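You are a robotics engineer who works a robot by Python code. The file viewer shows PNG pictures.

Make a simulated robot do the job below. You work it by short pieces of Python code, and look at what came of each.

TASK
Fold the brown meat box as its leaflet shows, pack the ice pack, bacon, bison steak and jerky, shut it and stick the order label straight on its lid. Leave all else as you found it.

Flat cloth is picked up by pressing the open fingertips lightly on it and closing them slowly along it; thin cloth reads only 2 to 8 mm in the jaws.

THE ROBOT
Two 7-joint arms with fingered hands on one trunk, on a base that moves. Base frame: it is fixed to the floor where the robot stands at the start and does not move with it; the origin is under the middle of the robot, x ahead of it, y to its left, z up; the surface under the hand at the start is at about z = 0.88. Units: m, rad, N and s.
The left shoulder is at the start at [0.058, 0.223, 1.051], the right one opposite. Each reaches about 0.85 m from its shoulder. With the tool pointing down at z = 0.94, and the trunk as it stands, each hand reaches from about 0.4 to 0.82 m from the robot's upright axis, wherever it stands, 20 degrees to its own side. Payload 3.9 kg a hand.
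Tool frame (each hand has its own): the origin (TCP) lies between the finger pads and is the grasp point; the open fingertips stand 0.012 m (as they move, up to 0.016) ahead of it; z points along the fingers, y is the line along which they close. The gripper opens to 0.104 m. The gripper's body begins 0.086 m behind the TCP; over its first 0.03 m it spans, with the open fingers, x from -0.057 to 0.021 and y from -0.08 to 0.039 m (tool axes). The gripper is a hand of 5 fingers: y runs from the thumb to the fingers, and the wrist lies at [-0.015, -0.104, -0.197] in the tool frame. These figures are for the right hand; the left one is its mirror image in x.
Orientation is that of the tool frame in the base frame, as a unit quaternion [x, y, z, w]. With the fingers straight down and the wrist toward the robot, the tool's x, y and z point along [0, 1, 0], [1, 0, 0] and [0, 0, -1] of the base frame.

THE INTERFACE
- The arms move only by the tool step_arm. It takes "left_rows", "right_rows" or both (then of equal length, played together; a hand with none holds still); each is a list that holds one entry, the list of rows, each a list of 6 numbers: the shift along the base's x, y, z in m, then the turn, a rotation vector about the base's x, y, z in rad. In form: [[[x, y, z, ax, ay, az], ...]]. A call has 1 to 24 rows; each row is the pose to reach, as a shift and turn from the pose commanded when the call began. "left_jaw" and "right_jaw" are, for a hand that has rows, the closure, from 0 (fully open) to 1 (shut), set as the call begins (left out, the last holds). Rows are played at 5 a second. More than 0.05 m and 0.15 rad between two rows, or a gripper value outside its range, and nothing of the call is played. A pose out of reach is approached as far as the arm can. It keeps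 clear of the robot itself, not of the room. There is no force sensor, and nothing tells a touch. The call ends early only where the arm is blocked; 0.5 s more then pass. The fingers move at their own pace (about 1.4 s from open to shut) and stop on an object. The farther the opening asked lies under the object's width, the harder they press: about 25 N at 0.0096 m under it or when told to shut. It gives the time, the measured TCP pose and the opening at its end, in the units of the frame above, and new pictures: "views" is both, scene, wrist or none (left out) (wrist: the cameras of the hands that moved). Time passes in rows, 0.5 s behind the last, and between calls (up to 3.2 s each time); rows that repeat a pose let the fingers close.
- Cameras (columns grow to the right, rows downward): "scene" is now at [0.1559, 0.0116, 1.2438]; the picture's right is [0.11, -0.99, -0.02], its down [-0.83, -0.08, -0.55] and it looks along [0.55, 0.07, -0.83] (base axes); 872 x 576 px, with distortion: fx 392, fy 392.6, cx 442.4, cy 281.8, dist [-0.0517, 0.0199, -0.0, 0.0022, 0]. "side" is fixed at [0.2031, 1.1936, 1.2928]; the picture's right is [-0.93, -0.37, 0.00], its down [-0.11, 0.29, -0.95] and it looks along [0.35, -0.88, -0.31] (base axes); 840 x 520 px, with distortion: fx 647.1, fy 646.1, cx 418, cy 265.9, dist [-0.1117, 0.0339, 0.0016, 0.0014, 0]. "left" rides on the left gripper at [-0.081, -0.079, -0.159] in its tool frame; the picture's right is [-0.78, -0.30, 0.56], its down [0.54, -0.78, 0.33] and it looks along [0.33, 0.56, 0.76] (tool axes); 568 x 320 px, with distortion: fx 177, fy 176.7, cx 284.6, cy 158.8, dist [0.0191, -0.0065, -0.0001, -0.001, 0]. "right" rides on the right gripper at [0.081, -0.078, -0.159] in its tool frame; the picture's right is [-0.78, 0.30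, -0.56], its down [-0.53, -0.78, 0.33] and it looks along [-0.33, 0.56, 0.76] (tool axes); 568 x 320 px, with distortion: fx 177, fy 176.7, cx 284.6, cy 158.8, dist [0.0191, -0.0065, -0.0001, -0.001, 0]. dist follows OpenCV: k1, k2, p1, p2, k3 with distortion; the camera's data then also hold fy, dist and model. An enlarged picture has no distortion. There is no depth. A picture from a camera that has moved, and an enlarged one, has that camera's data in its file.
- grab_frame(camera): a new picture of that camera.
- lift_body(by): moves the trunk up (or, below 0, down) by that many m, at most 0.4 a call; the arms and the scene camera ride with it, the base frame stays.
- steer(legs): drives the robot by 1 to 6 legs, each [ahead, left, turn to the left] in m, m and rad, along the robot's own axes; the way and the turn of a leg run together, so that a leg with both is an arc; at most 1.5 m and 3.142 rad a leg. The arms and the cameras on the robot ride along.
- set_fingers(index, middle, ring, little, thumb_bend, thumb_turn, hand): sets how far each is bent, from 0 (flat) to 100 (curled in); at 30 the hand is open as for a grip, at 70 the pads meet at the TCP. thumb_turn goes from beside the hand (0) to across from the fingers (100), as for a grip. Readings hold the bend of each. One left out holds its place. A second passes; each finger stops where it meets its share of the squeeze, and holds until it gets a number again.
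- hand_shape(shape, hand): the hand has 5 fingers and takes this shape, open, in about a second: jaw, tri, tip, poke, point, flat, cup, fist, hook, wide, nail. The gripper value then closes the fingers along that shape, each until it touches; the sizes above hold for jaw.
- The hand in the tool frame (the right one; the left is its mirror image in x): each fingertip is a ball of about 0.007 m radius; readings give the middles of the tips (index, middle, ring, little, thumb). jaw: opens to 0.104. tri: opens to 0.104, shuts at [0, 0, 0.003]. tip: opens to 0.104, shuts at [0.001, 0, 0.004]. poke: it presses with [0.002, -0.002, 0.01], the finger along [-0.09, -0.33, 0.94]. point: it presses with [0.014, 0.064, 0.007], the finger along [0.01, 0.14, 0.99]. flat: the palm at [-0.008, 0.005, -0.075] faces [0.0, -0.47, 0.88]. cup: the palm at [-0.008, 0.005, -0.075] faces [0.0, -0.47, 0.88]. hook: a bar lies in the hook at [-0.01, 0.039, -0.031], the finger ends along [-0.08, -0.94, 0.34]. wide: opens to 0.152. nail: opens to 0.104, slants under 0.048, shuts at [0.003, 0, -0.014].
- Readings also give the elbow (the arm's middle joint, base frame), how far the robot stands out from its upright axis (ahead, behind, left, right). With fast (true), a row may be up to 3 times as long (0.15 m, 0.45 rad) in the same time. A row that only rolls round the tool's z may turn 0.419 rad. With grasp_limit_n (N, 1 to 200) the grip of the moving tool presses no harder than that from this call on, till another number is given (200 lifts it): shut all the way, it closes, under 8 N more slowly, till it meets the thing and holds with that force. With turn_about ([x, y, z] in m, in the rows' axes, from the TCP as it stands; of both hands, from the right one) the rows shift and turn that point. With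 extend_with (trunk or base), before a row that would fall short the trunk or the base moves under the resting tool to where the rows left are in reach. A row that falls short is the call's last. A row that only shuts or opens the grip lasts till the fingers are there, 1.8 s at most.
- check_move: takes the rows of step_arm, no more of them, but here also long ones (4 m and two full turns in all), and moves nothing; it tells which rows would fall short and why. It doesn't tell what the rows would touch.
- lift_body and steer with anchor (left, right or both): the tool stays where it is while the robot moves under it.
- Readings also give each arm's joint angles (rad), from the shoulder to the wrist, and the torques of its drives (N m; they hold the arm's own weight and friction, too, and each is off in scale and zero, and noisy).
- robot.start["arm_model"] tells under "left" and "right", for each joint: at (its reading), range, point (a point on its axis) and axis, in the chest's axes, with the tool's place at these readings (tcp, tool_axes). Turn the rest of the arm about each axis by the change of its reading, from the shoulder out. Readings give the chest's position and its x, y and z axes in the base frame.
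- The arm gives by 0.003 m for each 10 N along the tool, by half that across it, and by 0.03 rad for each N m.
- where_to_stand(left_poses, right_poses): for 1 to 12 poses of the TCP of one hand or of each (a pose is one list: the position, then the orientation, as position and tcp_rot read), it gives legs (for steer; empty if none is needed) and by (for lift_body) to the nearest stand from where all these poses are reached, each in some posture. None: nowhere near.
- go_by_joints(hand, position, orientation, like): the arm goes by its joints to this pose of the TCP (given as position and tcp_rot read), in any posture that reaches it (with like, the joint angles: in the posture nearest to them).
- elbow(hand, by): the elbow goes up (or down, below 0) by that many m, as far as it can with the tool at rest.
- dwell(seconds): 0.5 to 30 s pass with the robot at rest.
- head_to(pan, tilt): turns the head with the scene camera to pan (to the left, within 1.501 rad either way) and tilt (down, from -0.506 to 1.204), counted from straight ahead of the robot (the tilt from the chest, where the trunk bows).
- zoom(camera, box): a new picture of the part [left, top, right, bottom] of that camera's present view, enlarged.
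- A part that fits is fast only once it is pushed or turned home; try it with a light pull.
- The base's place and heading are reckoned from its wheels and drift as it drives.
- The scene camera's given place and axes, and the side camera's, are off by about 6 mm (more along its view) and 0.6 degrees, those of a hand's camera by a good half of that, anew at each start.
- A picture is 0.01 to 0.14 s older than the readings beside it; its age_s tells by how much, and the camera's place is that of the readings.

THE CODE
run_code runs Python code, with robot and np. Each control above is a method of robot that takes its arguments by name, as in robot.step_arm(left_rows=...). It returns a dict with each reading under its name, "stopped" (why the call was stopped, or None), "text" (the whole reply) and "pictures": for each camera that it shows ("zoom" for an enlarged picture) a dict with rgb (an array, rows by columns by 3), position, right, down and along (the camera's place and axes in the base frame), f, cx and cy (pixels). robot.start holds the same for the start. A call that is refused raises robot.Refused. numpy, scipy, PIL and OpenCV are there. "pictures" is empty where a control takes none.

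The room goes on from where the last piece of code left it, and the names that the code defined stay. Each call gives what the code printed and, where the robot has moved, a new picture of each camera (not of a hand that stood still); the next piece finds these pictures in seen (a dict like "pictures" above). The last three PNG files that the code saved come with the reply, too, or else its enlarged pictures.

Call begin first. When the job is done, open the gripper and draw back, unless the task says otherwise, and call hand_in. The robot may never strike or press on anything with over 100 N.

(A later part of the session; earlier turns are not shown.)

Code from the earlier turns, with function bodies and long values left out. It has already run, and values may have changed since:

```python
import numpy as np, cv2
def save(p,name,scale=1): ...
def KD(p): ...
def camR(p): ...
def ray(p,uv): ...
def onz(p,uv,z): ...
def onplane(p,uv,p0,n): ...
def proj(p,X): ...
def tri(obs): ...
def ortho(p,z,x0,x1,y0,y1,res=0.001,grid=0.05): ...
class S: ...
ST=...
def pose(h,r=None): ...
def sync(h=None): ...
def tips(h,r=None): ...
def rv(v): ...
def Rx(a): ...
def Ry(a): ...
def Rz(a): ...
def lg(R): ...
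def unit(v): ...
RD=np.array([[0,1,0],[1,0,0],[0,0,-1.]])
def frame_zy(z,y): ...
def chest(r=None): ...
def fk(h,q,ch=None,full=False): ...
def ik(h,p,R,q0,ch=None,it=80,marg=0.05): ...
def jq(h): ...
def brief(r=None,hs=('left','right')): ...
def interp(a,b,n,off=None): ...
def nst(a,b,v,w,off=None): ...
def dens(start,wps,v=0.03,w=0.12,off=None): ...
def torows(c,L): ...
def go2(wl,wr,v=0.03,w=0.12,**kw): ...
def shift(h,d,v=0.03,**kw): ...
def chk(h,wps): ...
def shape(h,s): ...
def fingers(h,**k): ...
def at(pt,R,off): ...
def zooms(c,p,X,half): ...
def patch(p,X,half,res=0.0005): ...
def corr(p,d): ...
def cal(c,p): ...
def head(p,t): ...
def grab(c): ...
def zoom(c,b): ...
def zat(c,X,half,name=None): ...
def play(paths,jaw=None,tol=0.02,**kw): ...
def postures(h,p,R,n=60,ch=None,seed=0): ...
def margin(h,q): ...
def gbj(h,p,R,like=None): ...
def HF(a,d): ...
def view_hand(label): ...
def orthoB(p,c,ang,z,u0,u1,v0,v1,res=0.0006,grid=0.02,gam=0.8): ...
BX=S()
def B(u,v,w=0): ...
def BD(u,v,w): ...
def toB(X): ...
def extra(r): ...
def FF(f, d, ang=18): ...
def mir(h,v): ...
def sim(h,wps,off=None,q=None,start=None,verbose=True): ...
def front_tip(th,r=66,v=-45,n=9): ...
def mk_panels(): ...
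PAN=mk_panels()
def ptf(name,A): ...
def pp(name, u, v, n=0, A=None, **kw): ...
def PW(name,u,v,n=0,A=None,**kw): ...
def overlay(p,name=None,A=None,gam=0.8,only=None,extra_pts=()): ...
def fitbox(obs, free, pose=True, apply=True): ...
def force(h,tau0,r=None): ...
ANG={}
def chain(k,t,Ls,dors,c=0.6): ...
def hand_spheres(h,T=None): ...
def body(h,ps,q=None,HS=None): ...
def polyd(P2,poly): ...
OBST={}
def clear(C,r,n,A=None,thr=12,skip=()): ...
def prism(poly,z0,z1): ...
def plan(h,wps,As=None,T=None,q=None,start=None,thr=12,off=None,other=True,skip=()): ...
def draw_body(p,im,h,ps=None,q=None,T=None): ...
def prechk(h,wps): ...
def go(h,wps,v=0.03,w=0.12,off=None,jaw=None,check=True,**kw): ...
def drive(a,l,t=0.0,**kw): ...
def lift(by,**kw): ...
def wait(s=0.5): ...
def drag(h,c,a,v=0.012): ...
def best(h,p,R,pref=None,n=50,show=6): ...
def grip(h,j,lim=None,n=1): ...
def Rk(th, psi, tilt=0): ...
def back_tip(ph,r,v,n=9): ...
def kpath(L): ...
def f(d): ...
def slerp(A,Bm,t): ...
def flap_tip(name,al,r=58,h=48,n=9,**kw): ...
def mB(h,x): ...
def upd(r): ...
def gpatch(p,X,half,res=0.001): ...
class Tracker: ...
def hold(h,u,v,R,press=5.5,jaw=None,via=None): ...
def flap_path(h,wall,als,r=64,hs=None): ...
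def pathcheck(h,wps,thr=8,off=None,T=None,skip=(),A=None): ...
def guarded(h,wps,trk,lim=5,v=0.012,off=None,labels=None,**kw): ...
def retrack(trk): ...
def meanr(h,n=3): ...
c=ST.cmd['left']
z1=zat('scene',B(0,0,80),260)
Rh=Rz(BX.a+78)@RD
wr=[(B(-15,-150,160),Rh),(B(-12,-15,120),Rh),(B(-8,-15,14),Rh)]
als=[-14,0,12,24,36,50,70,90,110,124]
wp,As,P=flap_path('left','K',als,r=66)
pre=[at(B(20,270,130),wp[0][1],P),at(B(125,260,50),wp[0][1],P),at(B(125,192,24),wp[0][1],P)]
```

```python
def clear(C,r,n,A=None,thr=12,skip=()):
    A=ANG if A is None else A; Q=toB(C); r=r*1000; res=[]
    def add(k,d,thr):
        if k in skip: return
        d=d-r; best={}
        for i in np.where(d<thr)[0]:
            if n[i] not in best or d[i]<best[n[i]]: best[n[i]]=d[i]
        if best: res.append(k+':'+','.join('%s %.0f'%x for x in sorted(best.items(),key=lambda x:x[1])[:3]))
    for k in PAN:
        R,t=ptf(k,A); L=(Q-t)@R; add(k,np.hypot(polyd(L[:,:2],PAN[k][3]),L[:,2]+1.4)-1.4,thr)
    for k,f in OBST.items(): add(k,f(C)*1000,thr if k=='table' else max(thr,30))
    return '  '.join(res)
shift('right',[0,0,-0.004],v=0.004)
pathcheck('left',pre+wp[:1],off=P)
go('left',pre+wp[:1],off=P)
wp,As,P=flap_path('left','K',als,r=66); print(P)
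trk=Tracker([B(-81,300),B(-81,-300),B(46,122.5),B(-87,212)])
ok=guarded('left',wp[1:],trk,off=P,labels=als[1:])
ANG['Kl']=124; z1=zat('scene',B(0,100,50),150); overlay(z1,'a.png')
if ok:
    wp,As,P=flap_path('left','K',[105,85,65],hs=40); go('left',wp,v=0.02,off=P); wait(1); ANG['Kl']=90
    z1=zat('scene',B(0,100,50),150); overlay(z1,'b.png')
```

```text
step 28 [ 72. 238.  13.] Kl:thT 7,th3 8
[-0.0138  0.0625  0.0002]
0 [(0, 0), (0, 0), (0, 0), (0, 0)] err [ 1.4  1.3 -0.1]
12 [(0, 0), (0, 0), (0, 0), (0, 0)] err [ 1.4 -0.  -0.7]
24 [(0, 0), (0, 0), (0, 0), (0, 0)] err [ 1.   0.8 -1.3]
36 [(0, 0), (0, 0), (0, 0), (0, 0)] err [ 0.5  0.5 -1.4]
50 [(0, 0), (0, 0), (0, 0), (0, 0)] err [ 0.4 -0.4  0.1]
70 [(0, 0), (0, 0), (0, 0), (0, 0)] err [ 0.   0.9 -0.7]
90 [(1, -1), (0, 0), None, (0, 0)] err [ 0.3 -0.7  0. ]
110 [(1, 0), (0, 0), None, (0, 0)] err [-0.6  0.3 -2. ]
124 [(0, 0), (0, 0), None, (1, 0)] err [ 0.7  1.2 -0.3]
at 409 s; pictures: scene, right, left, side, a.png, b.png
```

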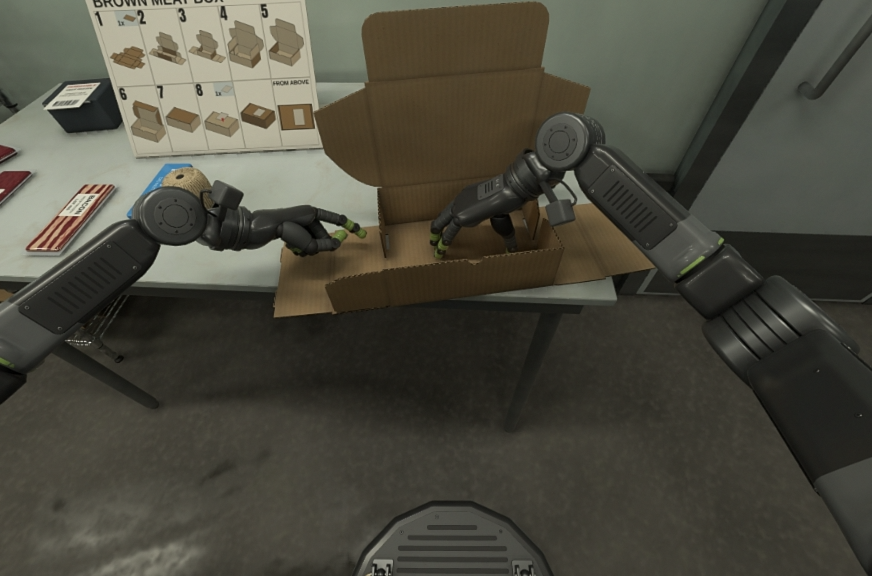

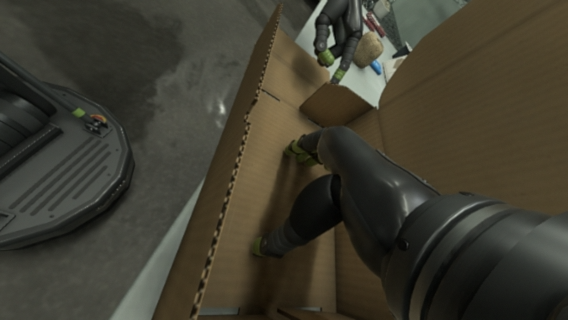

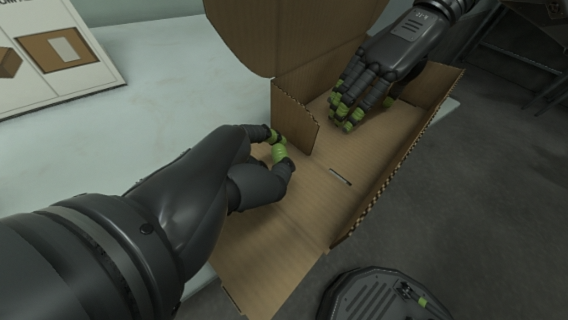

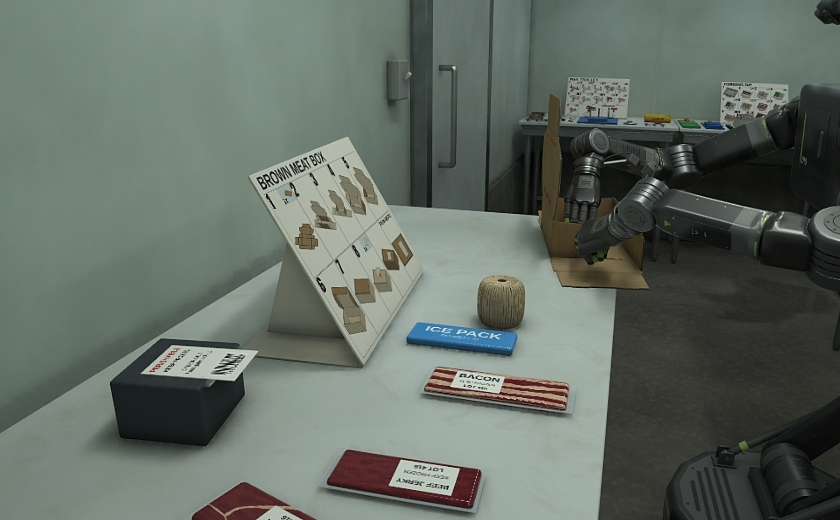

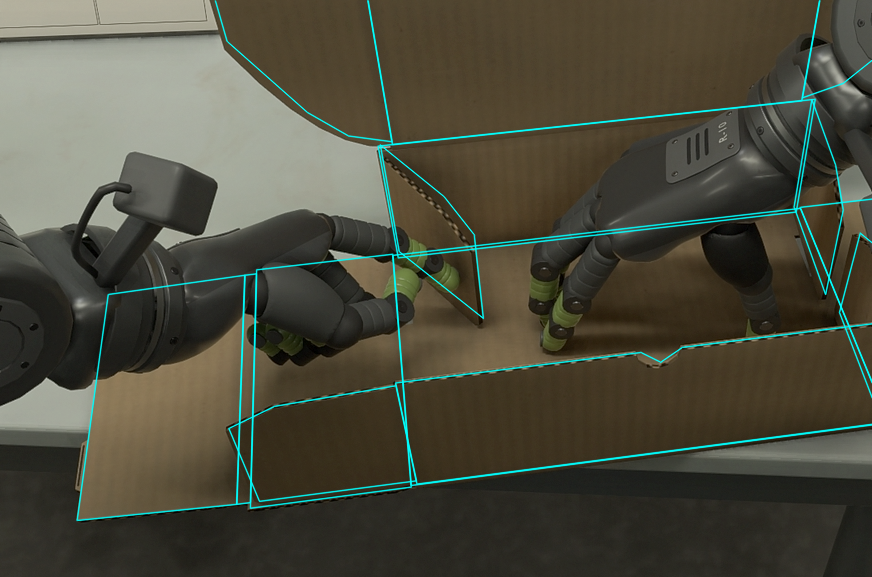

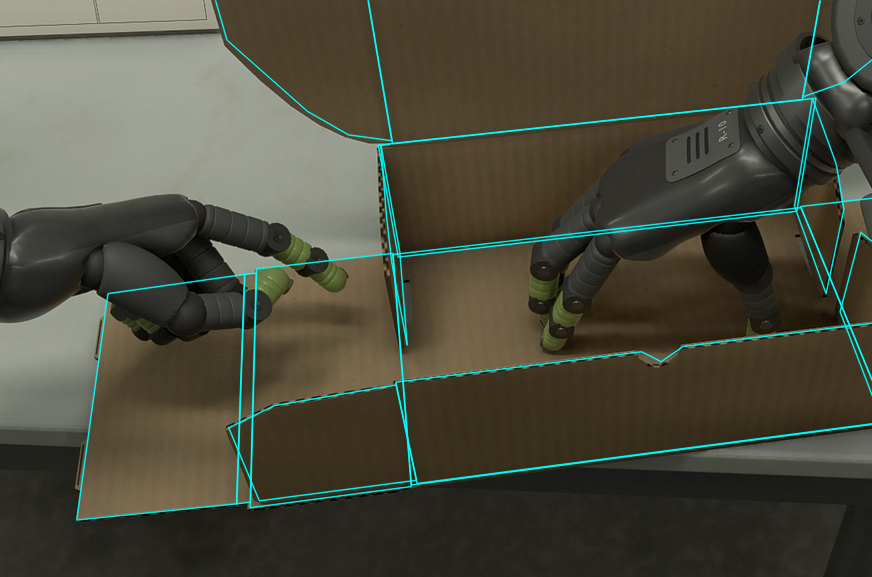

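```python
ANG['Kl']=88; ANG['K']=88
als=[-14,0,12,24,36,50,70,90,110,124]
wp,As,P=flap_path('left','F',als,r=66)
pre=[at(B(10,240,70),wp[0][1],P),at(B(-104,240,50),wp[0][1],P)]
pathcheck('left',pre+wp[:1],off=P); prechk('left',pre+wp)
trk=Tracker([B(81,300),B(-81,-300),B(87,212),B(-87,-212)])
go('left',pre+wp[:1],off=P)
wp,As,P=flap_path('left','F',als,r=66); print(P)
trk=Tracker([B(81,300),B(-81,-300),B(87,212),B(-87,-212)])
ok=guarded('left',wp[1:],trk,off=P,labels=als[1:])
if ok:
    wp,As,P=flap_path('left','F',[105,85,65],hs=40); go('left',wp,v=0.02,off=P); wait(1); ANG['Fl']=90
z1=zat('scene',B(0,0,50),200); overlay(z1,'b.png')
```

```text
[-0.0145  0.0626 -0.0006]
0 [(0, 0), (0, 0), (0, 0), (0, 0)] err [-0.5  1.6 -2.1]
12 [(0, 0), (0, 0), (0, 0), (0, 0)] err [-1.2 -0.  -0.5]
24 [(0, 0), (0, 0), (0, 0), (0, 0)] err [0.6 1.1 0.2]
36 [(0, 0), (0, 0), (0, 0), (0, 0)] err [-0.3 -0.2  0.2]
50 [(0, 0), (0, 0), (0, 0), (0, 0)] err [ 1.2 -0.5 -0.3]
70 [None, (0, 0), (0, 0), (0, 0)] err [ 0.3  1.8 -0.7]
90 [None, (0, 0), (11, -20), (0, 0)] err [ 1.2 -0.1 -1.4]
110 [None, (0, 0), None, (0, 0)] err [ 0.9  0.3 -2. ]
124 [None, (0, 0), (19, -2), (0, 0)] err [ 0.6  0.5 -0.5]
at 433 s; pictures: scene, left, side, b.png
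```

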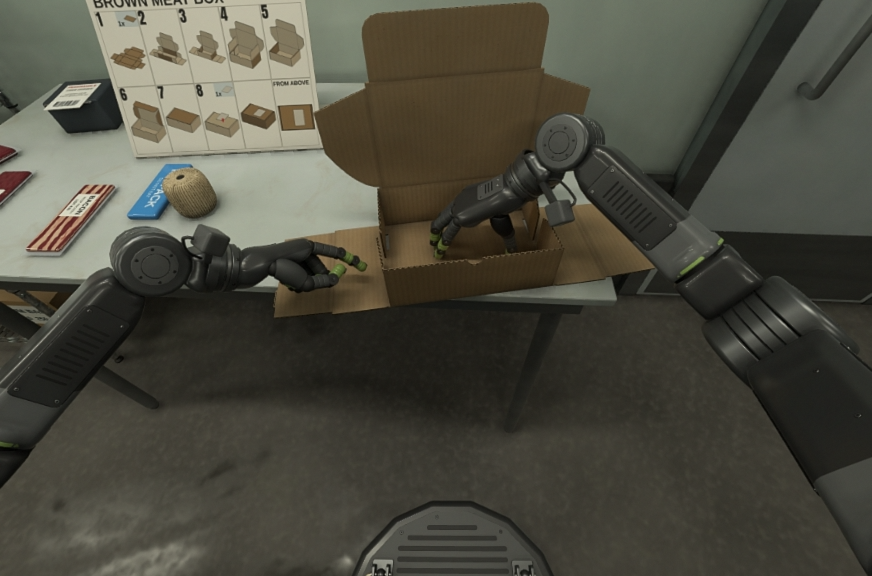

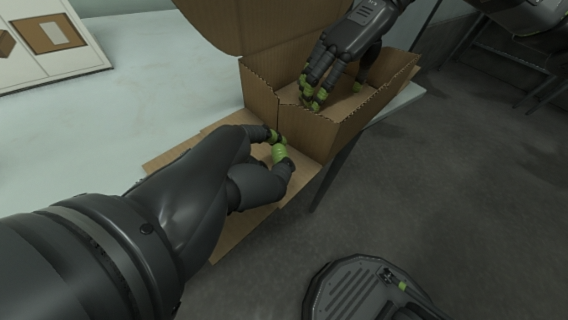

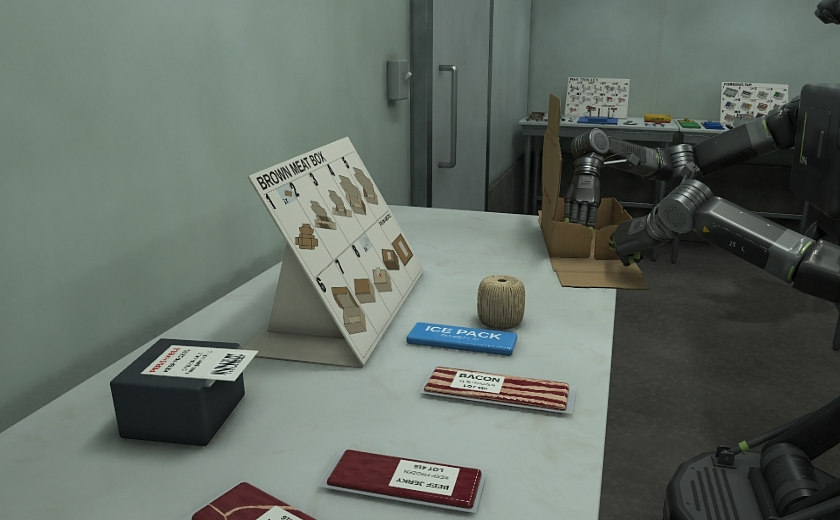

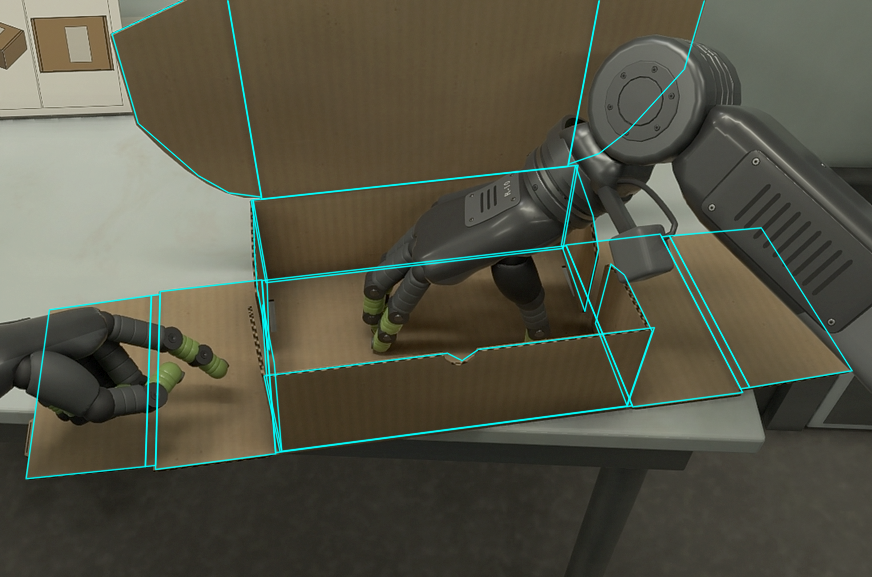

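```python
ANG['Fl']=85
z2=zat('side',B(0,0,110),130); overlay(z2,'a.png')
def side_tip(s,th,r=68,u=-68,n=8.5):
    t=np.radians(th); return B(u,s*(129+r*np.cos(t)+n*np.sin(t)),-1.4+r*np.sin(t)-n*np.cos(t))
P=np.array(ST.r['left_fingertips'][0])
def Rside(th):
    return FF(BD(np.interp(th,[0,90],[0.62,0.35]),-0.8,np.interp(th,[0,90],[-0.1,-0.4])),BD(1,0.6,0.4))
pre=[at(B(-60,215,70),ST.cmd['left'][1],P),at(B(-120,215,50),Rside(45),P),at(B(-118,215,-24),Rside(0),P),at(B(-69,200,-22),Rside(0),P)]
ths=[0,10,22,35,50,65,80,90]
wp=[at(side_tip(1,t,u=np.interp(t,[0,90],[-68,-50])),Rside(t),P) for t in ths]
plan('left',pre+wp,[{}]*4+[{'Ol':t} for t in ths],thr=8); pathcheck('left',pre,off=P); print(chk('left',pre+wp)[:200])
```

```text
0 [ 0.2  1.1 -0.2  2.   1.7 -1.   0.3] m0.46   
1 [-0.6  0.7 -0.   2.3  1.2 -0.1  0.5] m0.18   
2 [-0.4  0.8 -0.6  2.   1.   0.5  0.6] m0.29   
3 [-0.2  0.8 -0.6  1.9  1.1  0.4  0.6] m0.56   
4 [-0.3  0.8 -0.5  2.   1.1  0.4  0.6] m0.56  Ol:idx3 -1,idxT 0,idx2 0  Sl:idx2 -2,idx3 -1  Il:idx2 -2,idx3 2,idx1 7 
5 [-0.3  0.8 -0.4  2.   1.2  0.3  0.5] m0.50  Ol:idxT 0,idx3 0,idx2 3  Sl:idx3 1,idx2 1  Il:idx2 1,idx3 3,idx1 8 
6 [-0.3  0.7 -0.3  2.1  1.3  0.1  0.4] m0.43  Ol:idxT 0,idx3 2,idx2 6  Sl:idx3 3,idx2 5  Il:idx2 5,idx3 5 
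7 [-0.4  0.5 -0.1  2.1  1.2 -0.3  0.4] m0.36  Ol:idxT 0,idx3 3  Sl:idx3 5  Il:idx3 8 
8 [-0.3  0.4 -0.   2.2  1.1 -0.5  0.5] m0.30  Ol:idxT 0,idx3 4  Sl:idx3 7 
9 [-0.3  0.4 -0.   2.3  1.  -0.7  0.7] m0.26  Ol:idxT 0,idx3 6 
10 [-0.2  0.4 -0.   2.3  0.9 -0.8  0.7] m0.23  Ol:idxT 0,idx3 7 
11 [-0.1  0.4 -0.   2.3  0.8 -0.9  0.8] m0.22  Fl:idxT -0,idx3 7  Ol:idxT 0,idx3 7 
every row is in reach | left fingertips at the last pose, as now bent (base frame): [[0.277, -0.148, 0.949], [0.193, -0.109, 0.948], [0.187, -0.097, 0.937], [0.185, -0.088, 0.929], [0.239, -0.136, 0.9
at 437 s; pictures: scene, side, a.png
```

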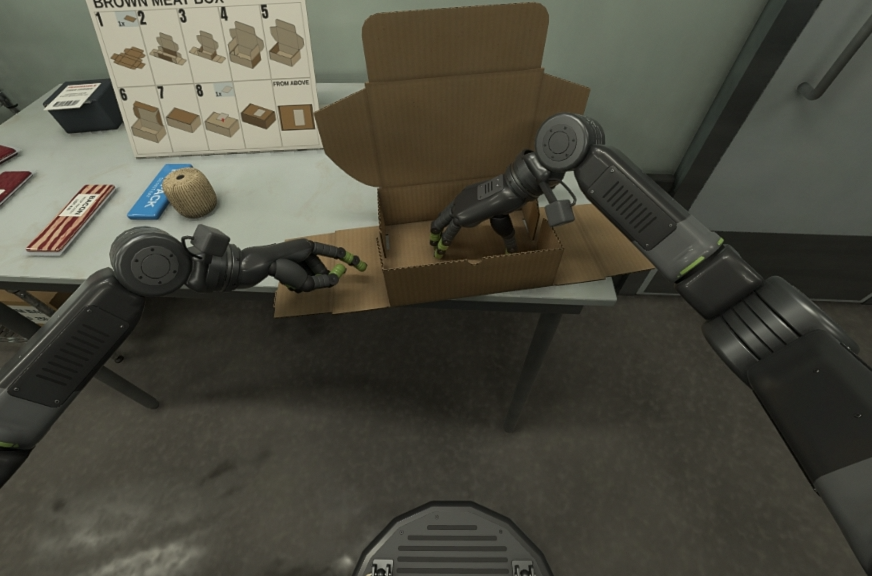

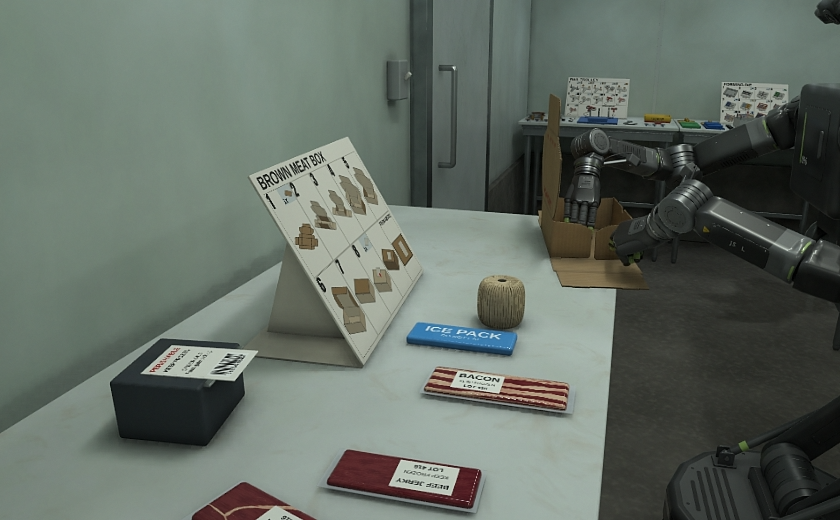

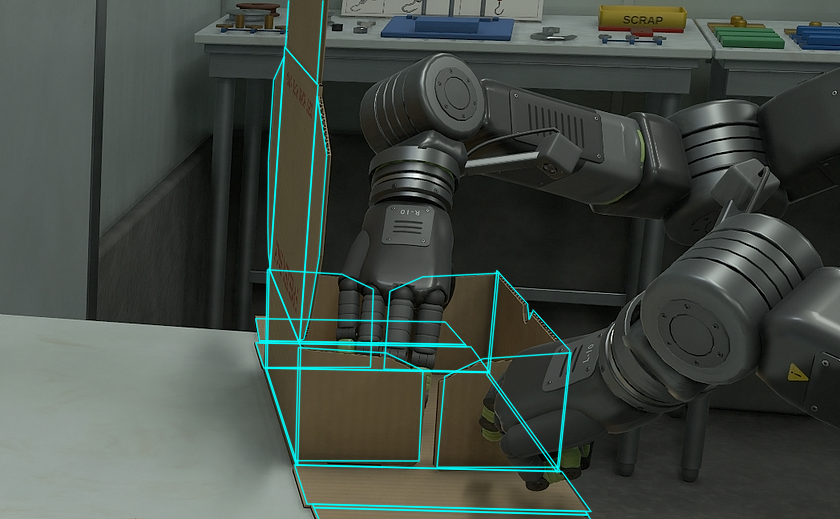

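```python
go('left',pre[:3],off=P); go('left',pre[3:],v=0.015,off=P)
P=np.array(ST.r['left_fingertips'][0]); wp=[at(side_tip(1,t,u=np.interp(t,[0,90],[-68,-50])),Rside(t),P) for t in ths]
trk=Tracker([B(-81,-300),B(-87,-212),B(87,-212)])
ok=guarded('left',wp[:5],trk,off=P,labels=ths)
ANG['Ol']=50; z2=zat('side',B(40,130,110),90); overlay(z2,'a.png')
```

```text
0 [(0, 1), (0, 0), (0, 1)] err [ 0.9 -0.3 -0.8]
10 [(0, 0), (0, 0), (0, 0)] err [ 0.9 -0.  -1.8]
22 [(0, 0), (0, 0), (0, 0)] err [ 0.5 -0.6 -2.7]
35 [(0, 1), (0, 0), (0, 1)] err [-0.2  0.8 -1.2]
50 [(0, 0), (0, 0), (0, -1)] err [ 0.7  1.3 -0.1]
at 454 s; pictures: scene, left, side, a.png
```

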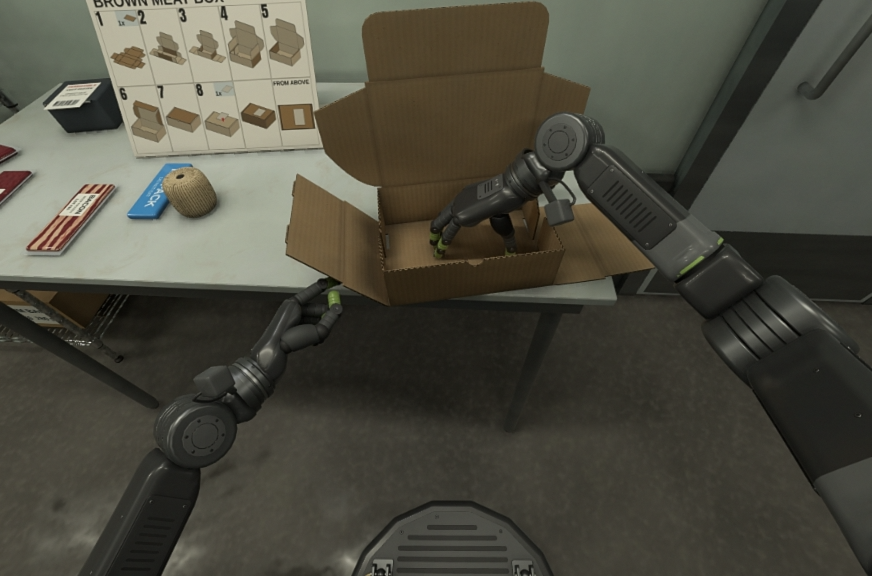

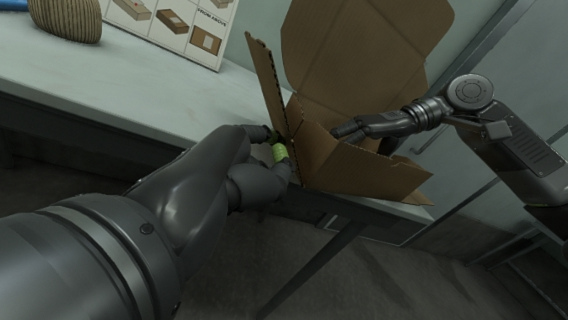

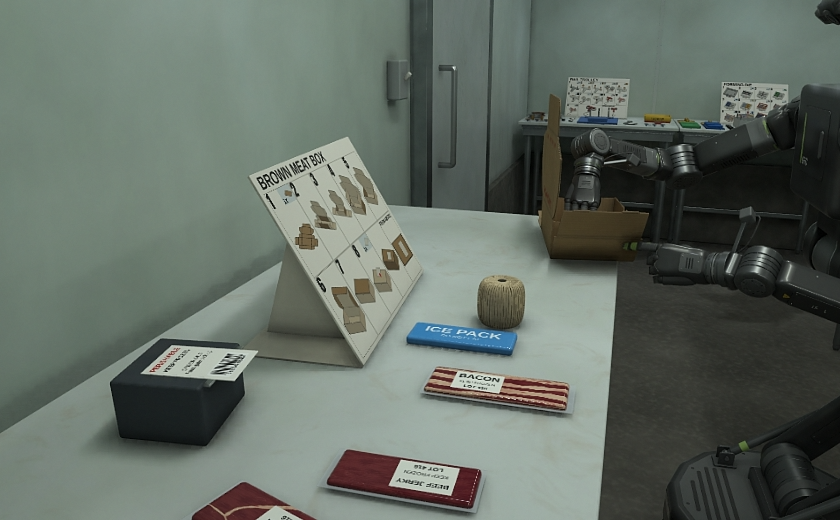

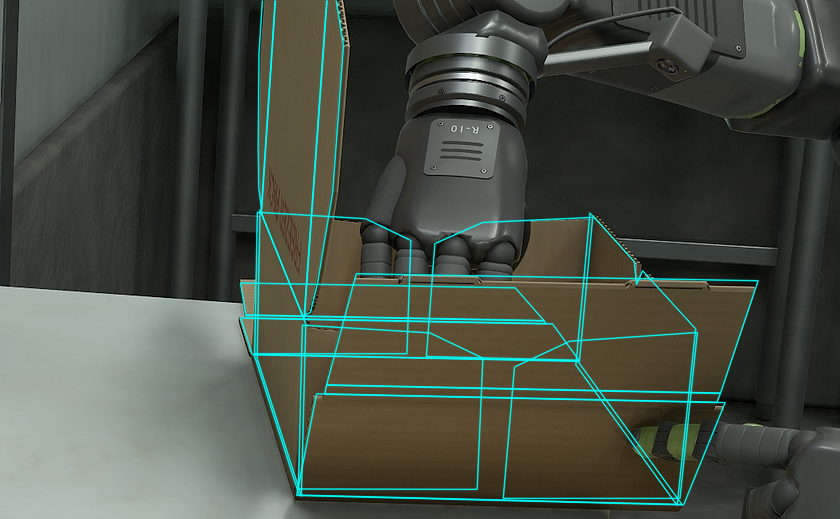

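```python
ok=guarded('left',wp[5:],trk,off=P,labels=ths[5:])
ANG['Ol']=90; z1=zat('scene',B(0,100,70),150); overlay(z1,'a.png')
z3=zat('right',B(0,125,60),110); save(overlay(z3,only=['x']),'b.png',1.4)
go('left',[at(side_tip(1,t,u=-55),Rside(t),P) for t in (75,55,35)],v=0.02,off=P); wait(0.5)
ANG['Ol']=52; z1=zat('scene',B(0,100,70),150); overlay(z1,'c.png')
```

```text
65 [(0, 0), (0, 0), (0, 1)] err [ 0.4  1.  -0.8]
80 [(0, 1), (0, 0), (-1, 1)] err [1.3 0.5 0.5]
90 [(0, 0), (0, 0), (0, 0)] err [ 1.3  1.5 -0.4]
at 466 s; pictures: scene, left, side, a.png, b.png, c.png
```

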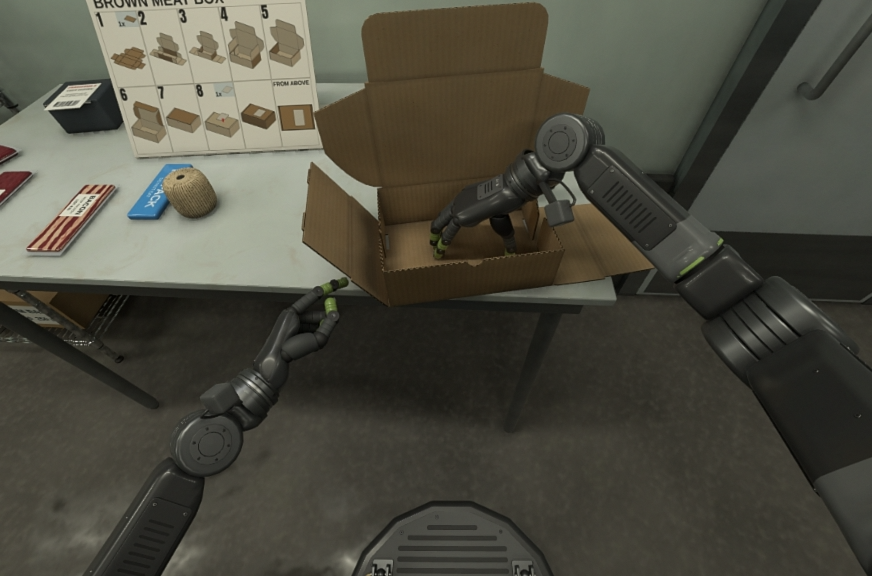

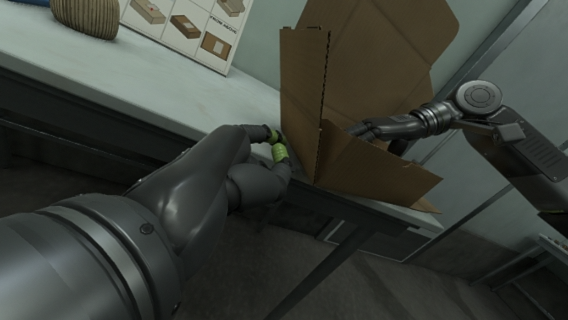

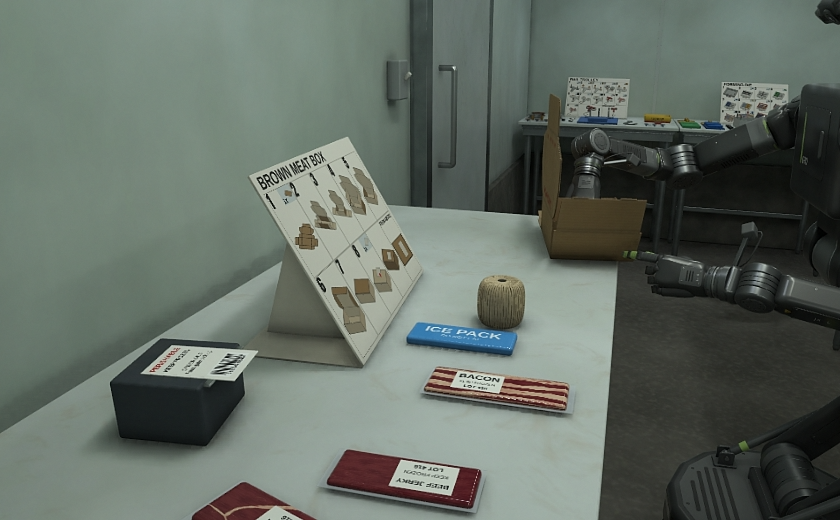

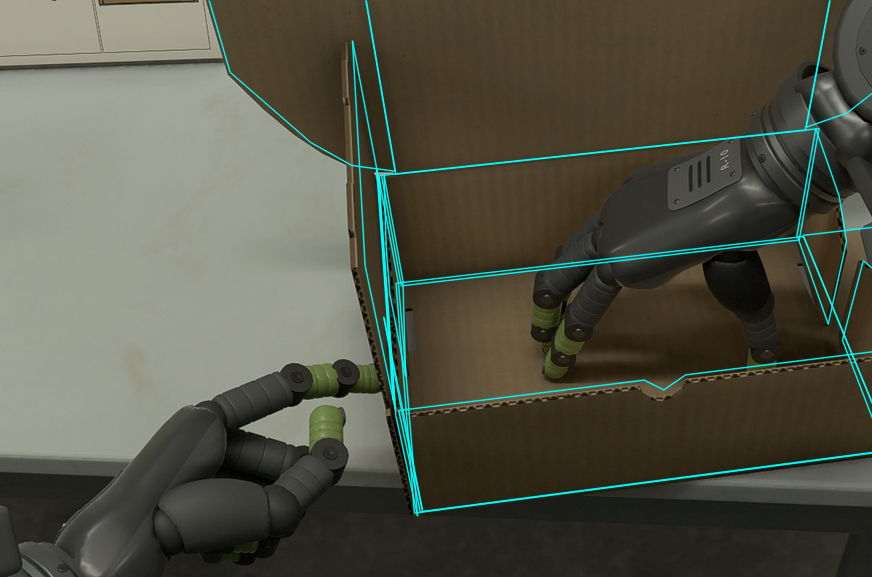

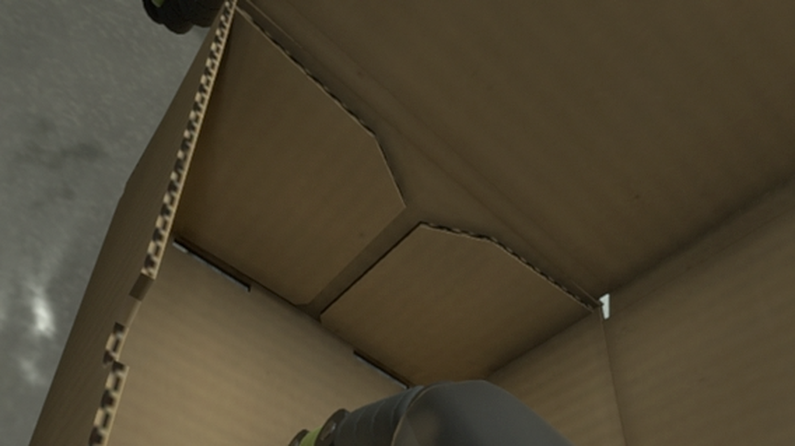

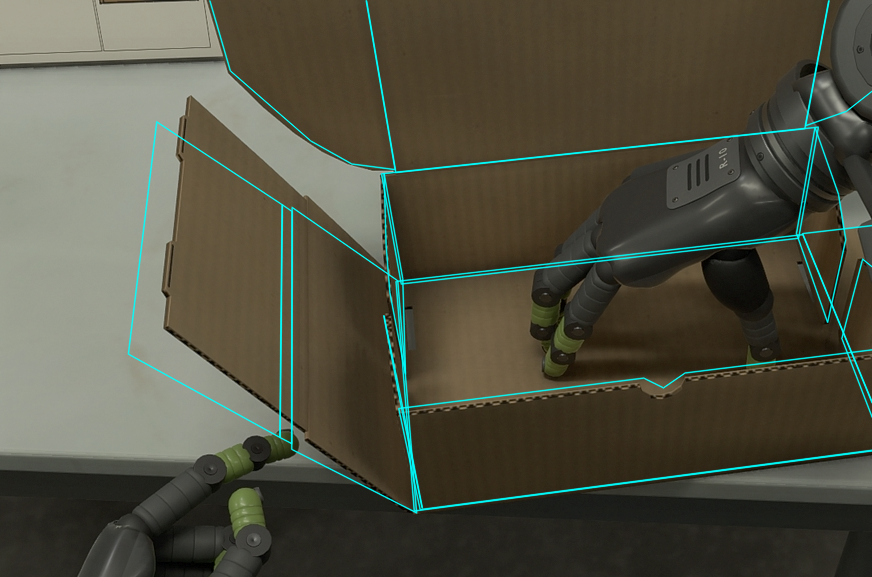

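```python
ANG['Ol']=59; ANG['F']=89
c=ST.cmd['left']
wl=[at(B(-130,215,40),c[1],P),at(B(-140,230,150),Rside(90),P)]
pathcheck('left',wl,off=P); go('left',wl,off=P); shape('left','jaw')
c=ST.cmd['right']
wr=[(c[0]+[0,0,0.05],c[1]),(B(-15,-30,130),c[1]),(B(-30,-230,170),Rz(BX.a+50)@Ry(-20)@RD)]
pathcheck('right',wr); go('right',wr); shape('right','point')
Rh=Rz(BX.a-75)@RD
wl=[(B(-110,120,190),Rz(BX.a-55)@Ry(-20)@RD),(B(-15,10,140),Rh),(B(-8,0,14),Rh)]
plan('left',wl,thr=20); pathcheck('left',wl,thr=15); print(chk('left',wl)[:200])
```

```text
Traceback (most recent call last):
  File "code66", line 4, in <module>
    pathcheck('left',wl,off=P); go('left',wl,off=P); shape('left','jaw')
                                ~~^^^^^^^^^^^^^^^^^
RuntimeError: precheck: left hand would fall short: row 2 (row 2: joint 4 at its end (1 is at the shoulder); short by 0.058 m and 0.122 rad; the last pose is in reach with the trunk moved by 0.1 m; with extend_with the robot looks for a place from which the rows are in reach) | left fingertips at the last pose, as now bent (base frame): [[0.165, -0.083
at 468 s; pictures: scene, side
```

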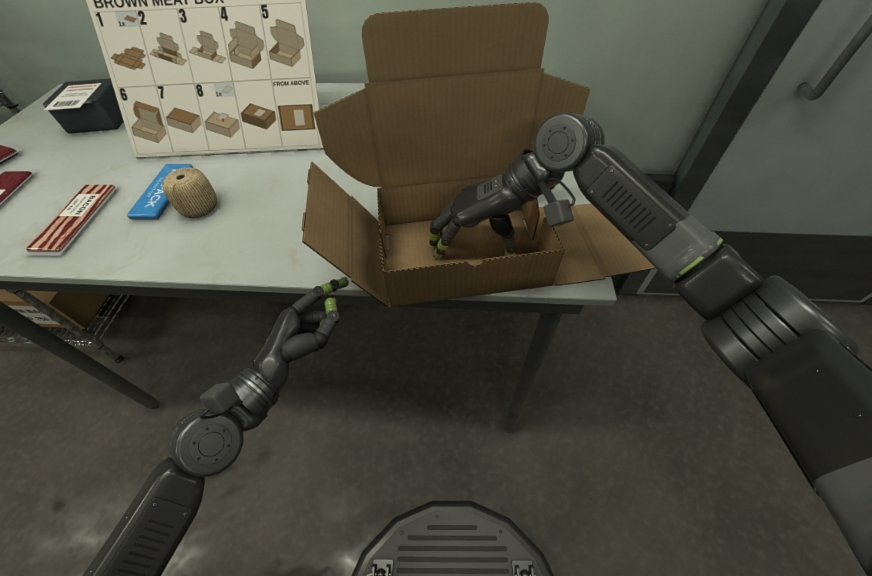

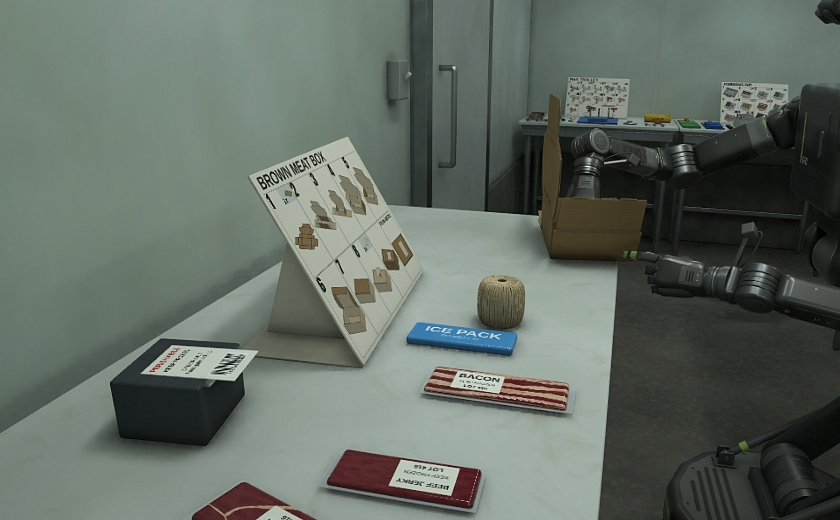

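```python
c=ST.cmd['left']; Rq=FF(BD(0,-1,-0.3),BD(0.5,0,1))
wl=[at(B(-65,270,45),Rside(45),P),at(B(-50,300,110),Rq,P),at(B(-40,280,240),Rq,P)]
pathcheck('left',wl,off=P); go('left',wl,off=P); shape('left','jaw')
c=ST.cmd['right']
wr=[(c[0]+[0,0,0.05],c[1]),(B(-15,-30,130),c[1]),(B(-30,-230,170),Rz(BX.a+50)@Ry(-20)@RD)]
pathcheck('right',wr); go('right',wr); shape('right','point')
Rh=Rz(BX.a-75)@RD
wl=[(B(-30,180,220),Rz(BX.a-70)@Ry(-20)@RD),(B(-15,10,140),Rh),(B(-8,0,14),Rh)]
plan('left',wl,thr=20); pathcheck('left',wl,thr=12); print(chk('left',wl)[:200])
```

```text
step 0 [ -8. -15.   3.] floor:midT -8,idxT -7,thT -5  table:midT -6,idxT -5,thT -2
  step 1 [ -8. -15.  13.] floor:midT 2,idxT 3,thT 5  table:midT 4,idxT 5,thT 8
0 [ 1.   0.8 -0.5  1.9  1.6 -1.3 -0.2] m0.62   
1 [ 1.3  0.3 -0.9  1.5  1.3 -1.4 -0.1] m0.57   
2 [ 1.1  0.3 -1.   1.4  1.1 -1.2 -0.3] m0.61  floor:midT 2,thT 5,idxT 5  Il:fore -18  table:midT 5,thT 7,idxT 7 
  step 34 [-11.   4.  60.] Il:fore 8
  step 35 [-10.   3.  48.] Il:fore 1
  step 36 [-9.  2. 37.] Il:fore -6
  step 37 [-9.  1. 25.] Il:fore -13
  step 38 [-8. -0. 14.] floor:midT 2,thT 5,idxT 5  Il:fore -19  table:midT 5,thT 7,idxT 7
every row is in reach | left fingertips at the last pose, as now bent (base frame): [[0.38, -0.323, 0.893], [0.394, -0.314, 0.892], [0.409, -0.307, 0.895], [0.419, -0.293, 0.913], [0.324, -0.217, 0.89
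at 481 s; pictures: scene, right, left, side
```

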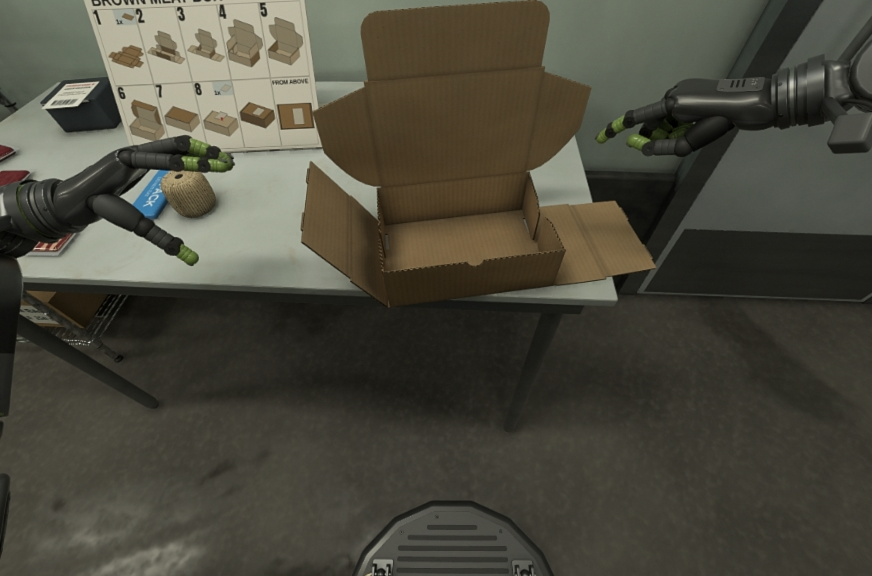

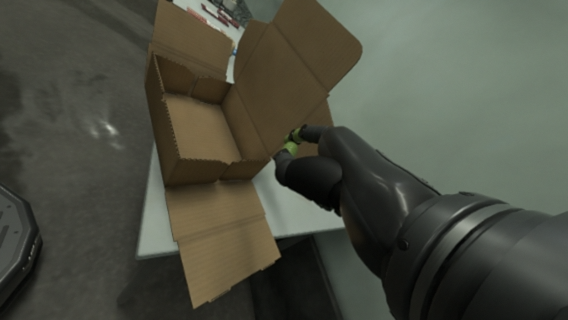

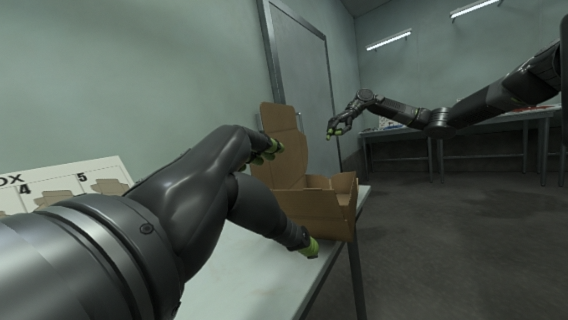

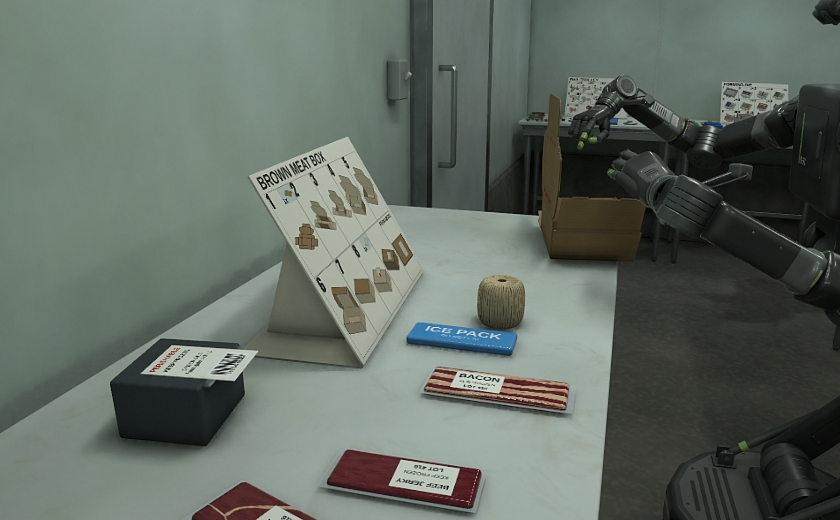

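```python
Rh=Rz(BX.a-50)@RD
wl=[(B(-40,160,230),Rz(BX.a-60)@Ry(-20)@RD),(B(-18,-25,140),Rh),(B(-15,-30,14),Rh)]
plan('left',wl,thr=20); pathcheck('left',wl,thr=12); print(chk('left',wl)[:100])
P=np.array(ST.r['right_fingertips'][0])
def RsideR(th): return FF(BD(0.35,0.9,np.interp(th,[0,90],[-0.03,-0.4])),BD(1,-0.4,0.4))
pre=[at(B(-40,-330,120),RsideR(60),P),at(B(-50,-335,-24),RsideR(0),P),at(B(-50,-262,-22),RsideR(0),P)]
ths=[0,8,16,26,38,52,66,80,90]; rs=[133,128,118,100,80,70,68,68,68]
wp=[at(side_tip(-1,t,r,u=np.interp(t,[0,90],[-50,-25])),RsideR(t),P) for t,r in zip(ths,rs)]
plan('right',pre+wp,[{}]*3+[{'Or':t} for t in ths],thr=8); pathcheck('right',pre,off=P); print(chk('right',pre+wp)[:200])
```

```text
0 [ 1.1  0.8 -0.5  2.   1.4 -1.3  0.1] m0.48   
1 [ 1.3  0.2 -1.   1.6  1.  -1.5  0.4] m0.50   
2 [ 1.1  0.2 -1.1  1.6  0.8 -1.2  0.4] m0.58  floor:midT 2,thT 5,idxT 5  Il:fore -2  table:midT 5,thT 7,idxT 7 
  step 39 [-16. -29.  48.] Il:fore 9
  step 40 [-16. -29.  37.] Il:fore 6
  step 41 [-15. -30.  25.] Il:fore 2
  step 42 [-15. -30.  14.] floor:midT 2,thT 5,idxT 5  Il:fore -2  table:midT 5,thT 7,idxT 7
every row is in reach | left fingertips at the last pose, as now bent (base frame): [[0.401, -0.338,
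0 [ 0.4  1.  -0.1  1.2  2.3 -1.3 -0.3] m0.55   
1 [ 0.8  0.6 -0.2  0.1  2.3 -1.8 -0.9] m0.09 E0.002  
2 [ 0.3  0.6 -0.1  0.9  2.4 -1.4 -0.7] m0.43   
3 [ 0.3  0.6 -0.1  0.9  2.4 -1.4 -0.7] m0.48  Ir:idx2 -0,idx3 -0,idxT 0 
4 [ 0.3  0.7 -0.1  1.1  2.4 -1.3 -0.6] m0.49  Ir:idxT 0,idx3 1,idx2 2 
5 [ 0.3  0.7 -0.1  1.2  2.4 -1.2 -0.5] m0.51  Ir:idxT 0,idx3 2,idx2 5 
6 [ 0.2  0.7 -0.1  1.3  2.3 -1.1 -0.5] m0.55  Sr:idxT 5  Ir:idxT 0,idx3 3,idx2 8 
7 [ 0.2  0.7 -0.2  1.4  2.3 -1.  -0.4] m0.60  Or:idxT 0,idx3 4  Sr:idxT 1,idx3 4  Ir:idx3 4,idxT 5 
8 [ 0.2  0.8 -0.2  1.5  2.2 -0.9 -0.3] m0.67  Or:idxT 0,idx3 5  Sr:idx3 7,idxT 7 
9 [ 0.2  0.8 -0.3  1.6  2.1 -0.8 -0.2] m0.73  Or:idxT 0,idx3 6 
10 [ 0.3  0.9 -0.3  1.7  2.1 -0.8 -0.1] m0.81  Or:idxT 0,idx3 7 
11 [ 0.3  0.9 -0.4  1.7  2.  -0.7  0. ] m0.79  Fr:idxT 2  Or:idxT 0,idx3 8 
every row is in reach | right fingertips at the last pose, as now bent (base frame): [[0.375, -0.407, 0.951], [0.326, -0.485, 0.944], [0.328, -0.494, 0.931], [0.332, -0.503, 0.921], [0.349, -0.438, 0.
at 481 s; pictures: scene, side
```

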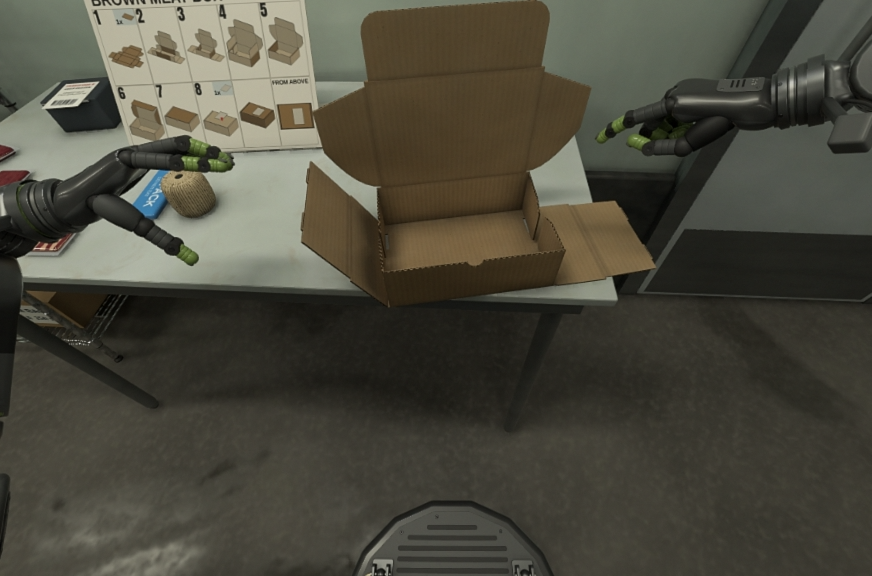

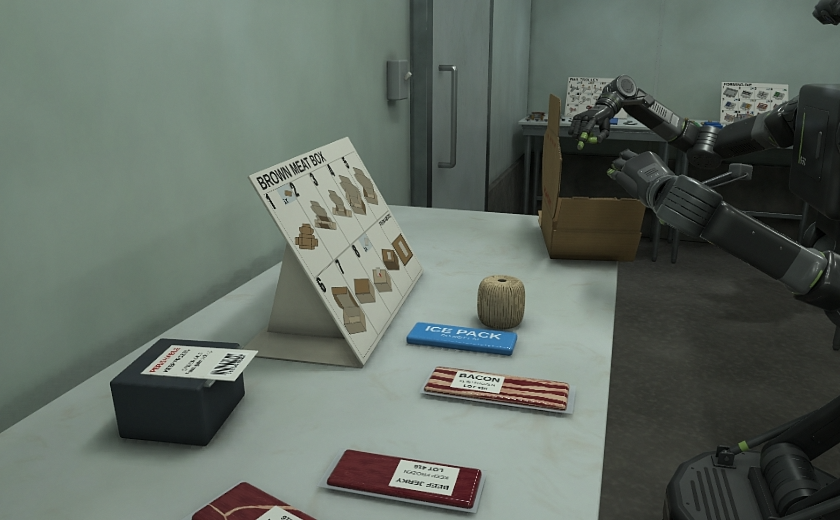

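```python
go('left',wl[:2])
r=upd(robot.elbow(hand='left',by=0.10)); print(extra(r)); brief(hs=['left'])
plan('left',wl[2:],thr=25)
hold('left',-15,-30,Rh,press=13); brief(hs=['left']); print(clear(*body('left',pose('left'),jq('left')),thr=20))
def RsideR(th): return FF(BD(np.interp(th,[0,90],[0.7,0.3]),0.9,np.interp(th,[0,90],[-0.03,-0.4])),BD(1,-0.6,0.4))
pre=[at(B(-50,-320,120),RsideR(60),P),at(B(-60,-330,-24),RsideR(0),P),at(B(-50,-262,-22),RsideR(0),P)]
pathcheck('right',pre,off=P)
go('right',pre[:2],off=P); go('right',pre[2:],v=0.015,off=P)
P=np.array(ST.r['right_fingertips'][0]); print(P)
wp=[at(side_tip(-1,t,r,u=np.interp(t,[0,90],[-50,-25])),RsideR(t),P) for t,r in zip(ths,rs)]
trk=Tracker([B(-88,-129),B(-88,-60),B(46,122)])
ok=guarded('right',wp[:6],trk,off=P,labels=ths)
ANG['Or']=52; z1=zat('scene',B(0,-100,70),180); overlay(z1,'a.png')
```

```text
[]
left p [ 0.3539 -0.2975  1.0204] err mm [ 2.2 -1.7 -2.1] deg [0.  0.2 0. ] open 0.1023 q [ 1.6   0.33 -1.42  1.6   1.22 -1.18  0.59] elb [0.13 0.04 1.17]
0 [ 1.4  0.3 -1.5  1.6  1.  -1.   0.6] m0.73  floor:midT 2,thT 5,idxT 5  F:th2 21,th3 21,th1 23  Il:fore 23  table:midT 5,thT 7,idxT 7 
hold [-3.1  3.8 23. ] [[19.0, -80.0, 10.0], [32.0, -69.0, 9.0], [-54.0, 15.0, 7.0]]
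left p [ 0.3567 -0.301   0.8929] err mm [ 0.7 -1.2 13.4] deg [-0.7 -1.6  0. ] open 0.1016 q [ 1.38  0.33 -1.54  1.56  0.96 -0.96  0.65] elb [0.13 0.04 1.1 ]
floor:thT -1,midT 2,idxT 3  table:thT 2,midT 5,idxT 5
[0.0137 0.0621 0.0002]
0 [(0, 0), (0, 0), (0, 0)] err [-0.1 -1.6  1.8]
8 [(0, 1), (-2, 7), (0, 0)] err [-0.8 -1.8 -0. ]
16 [(0, 1), (1, -4), (0, 0)] err [-0.6 -1.4  1.1]
26 [(-5, 20), (2, -7), (0, 0)] err [-0.1 -2.1  1.6]
MOVED
at 504 s; pictures: scene, right, left, side, a.png
```

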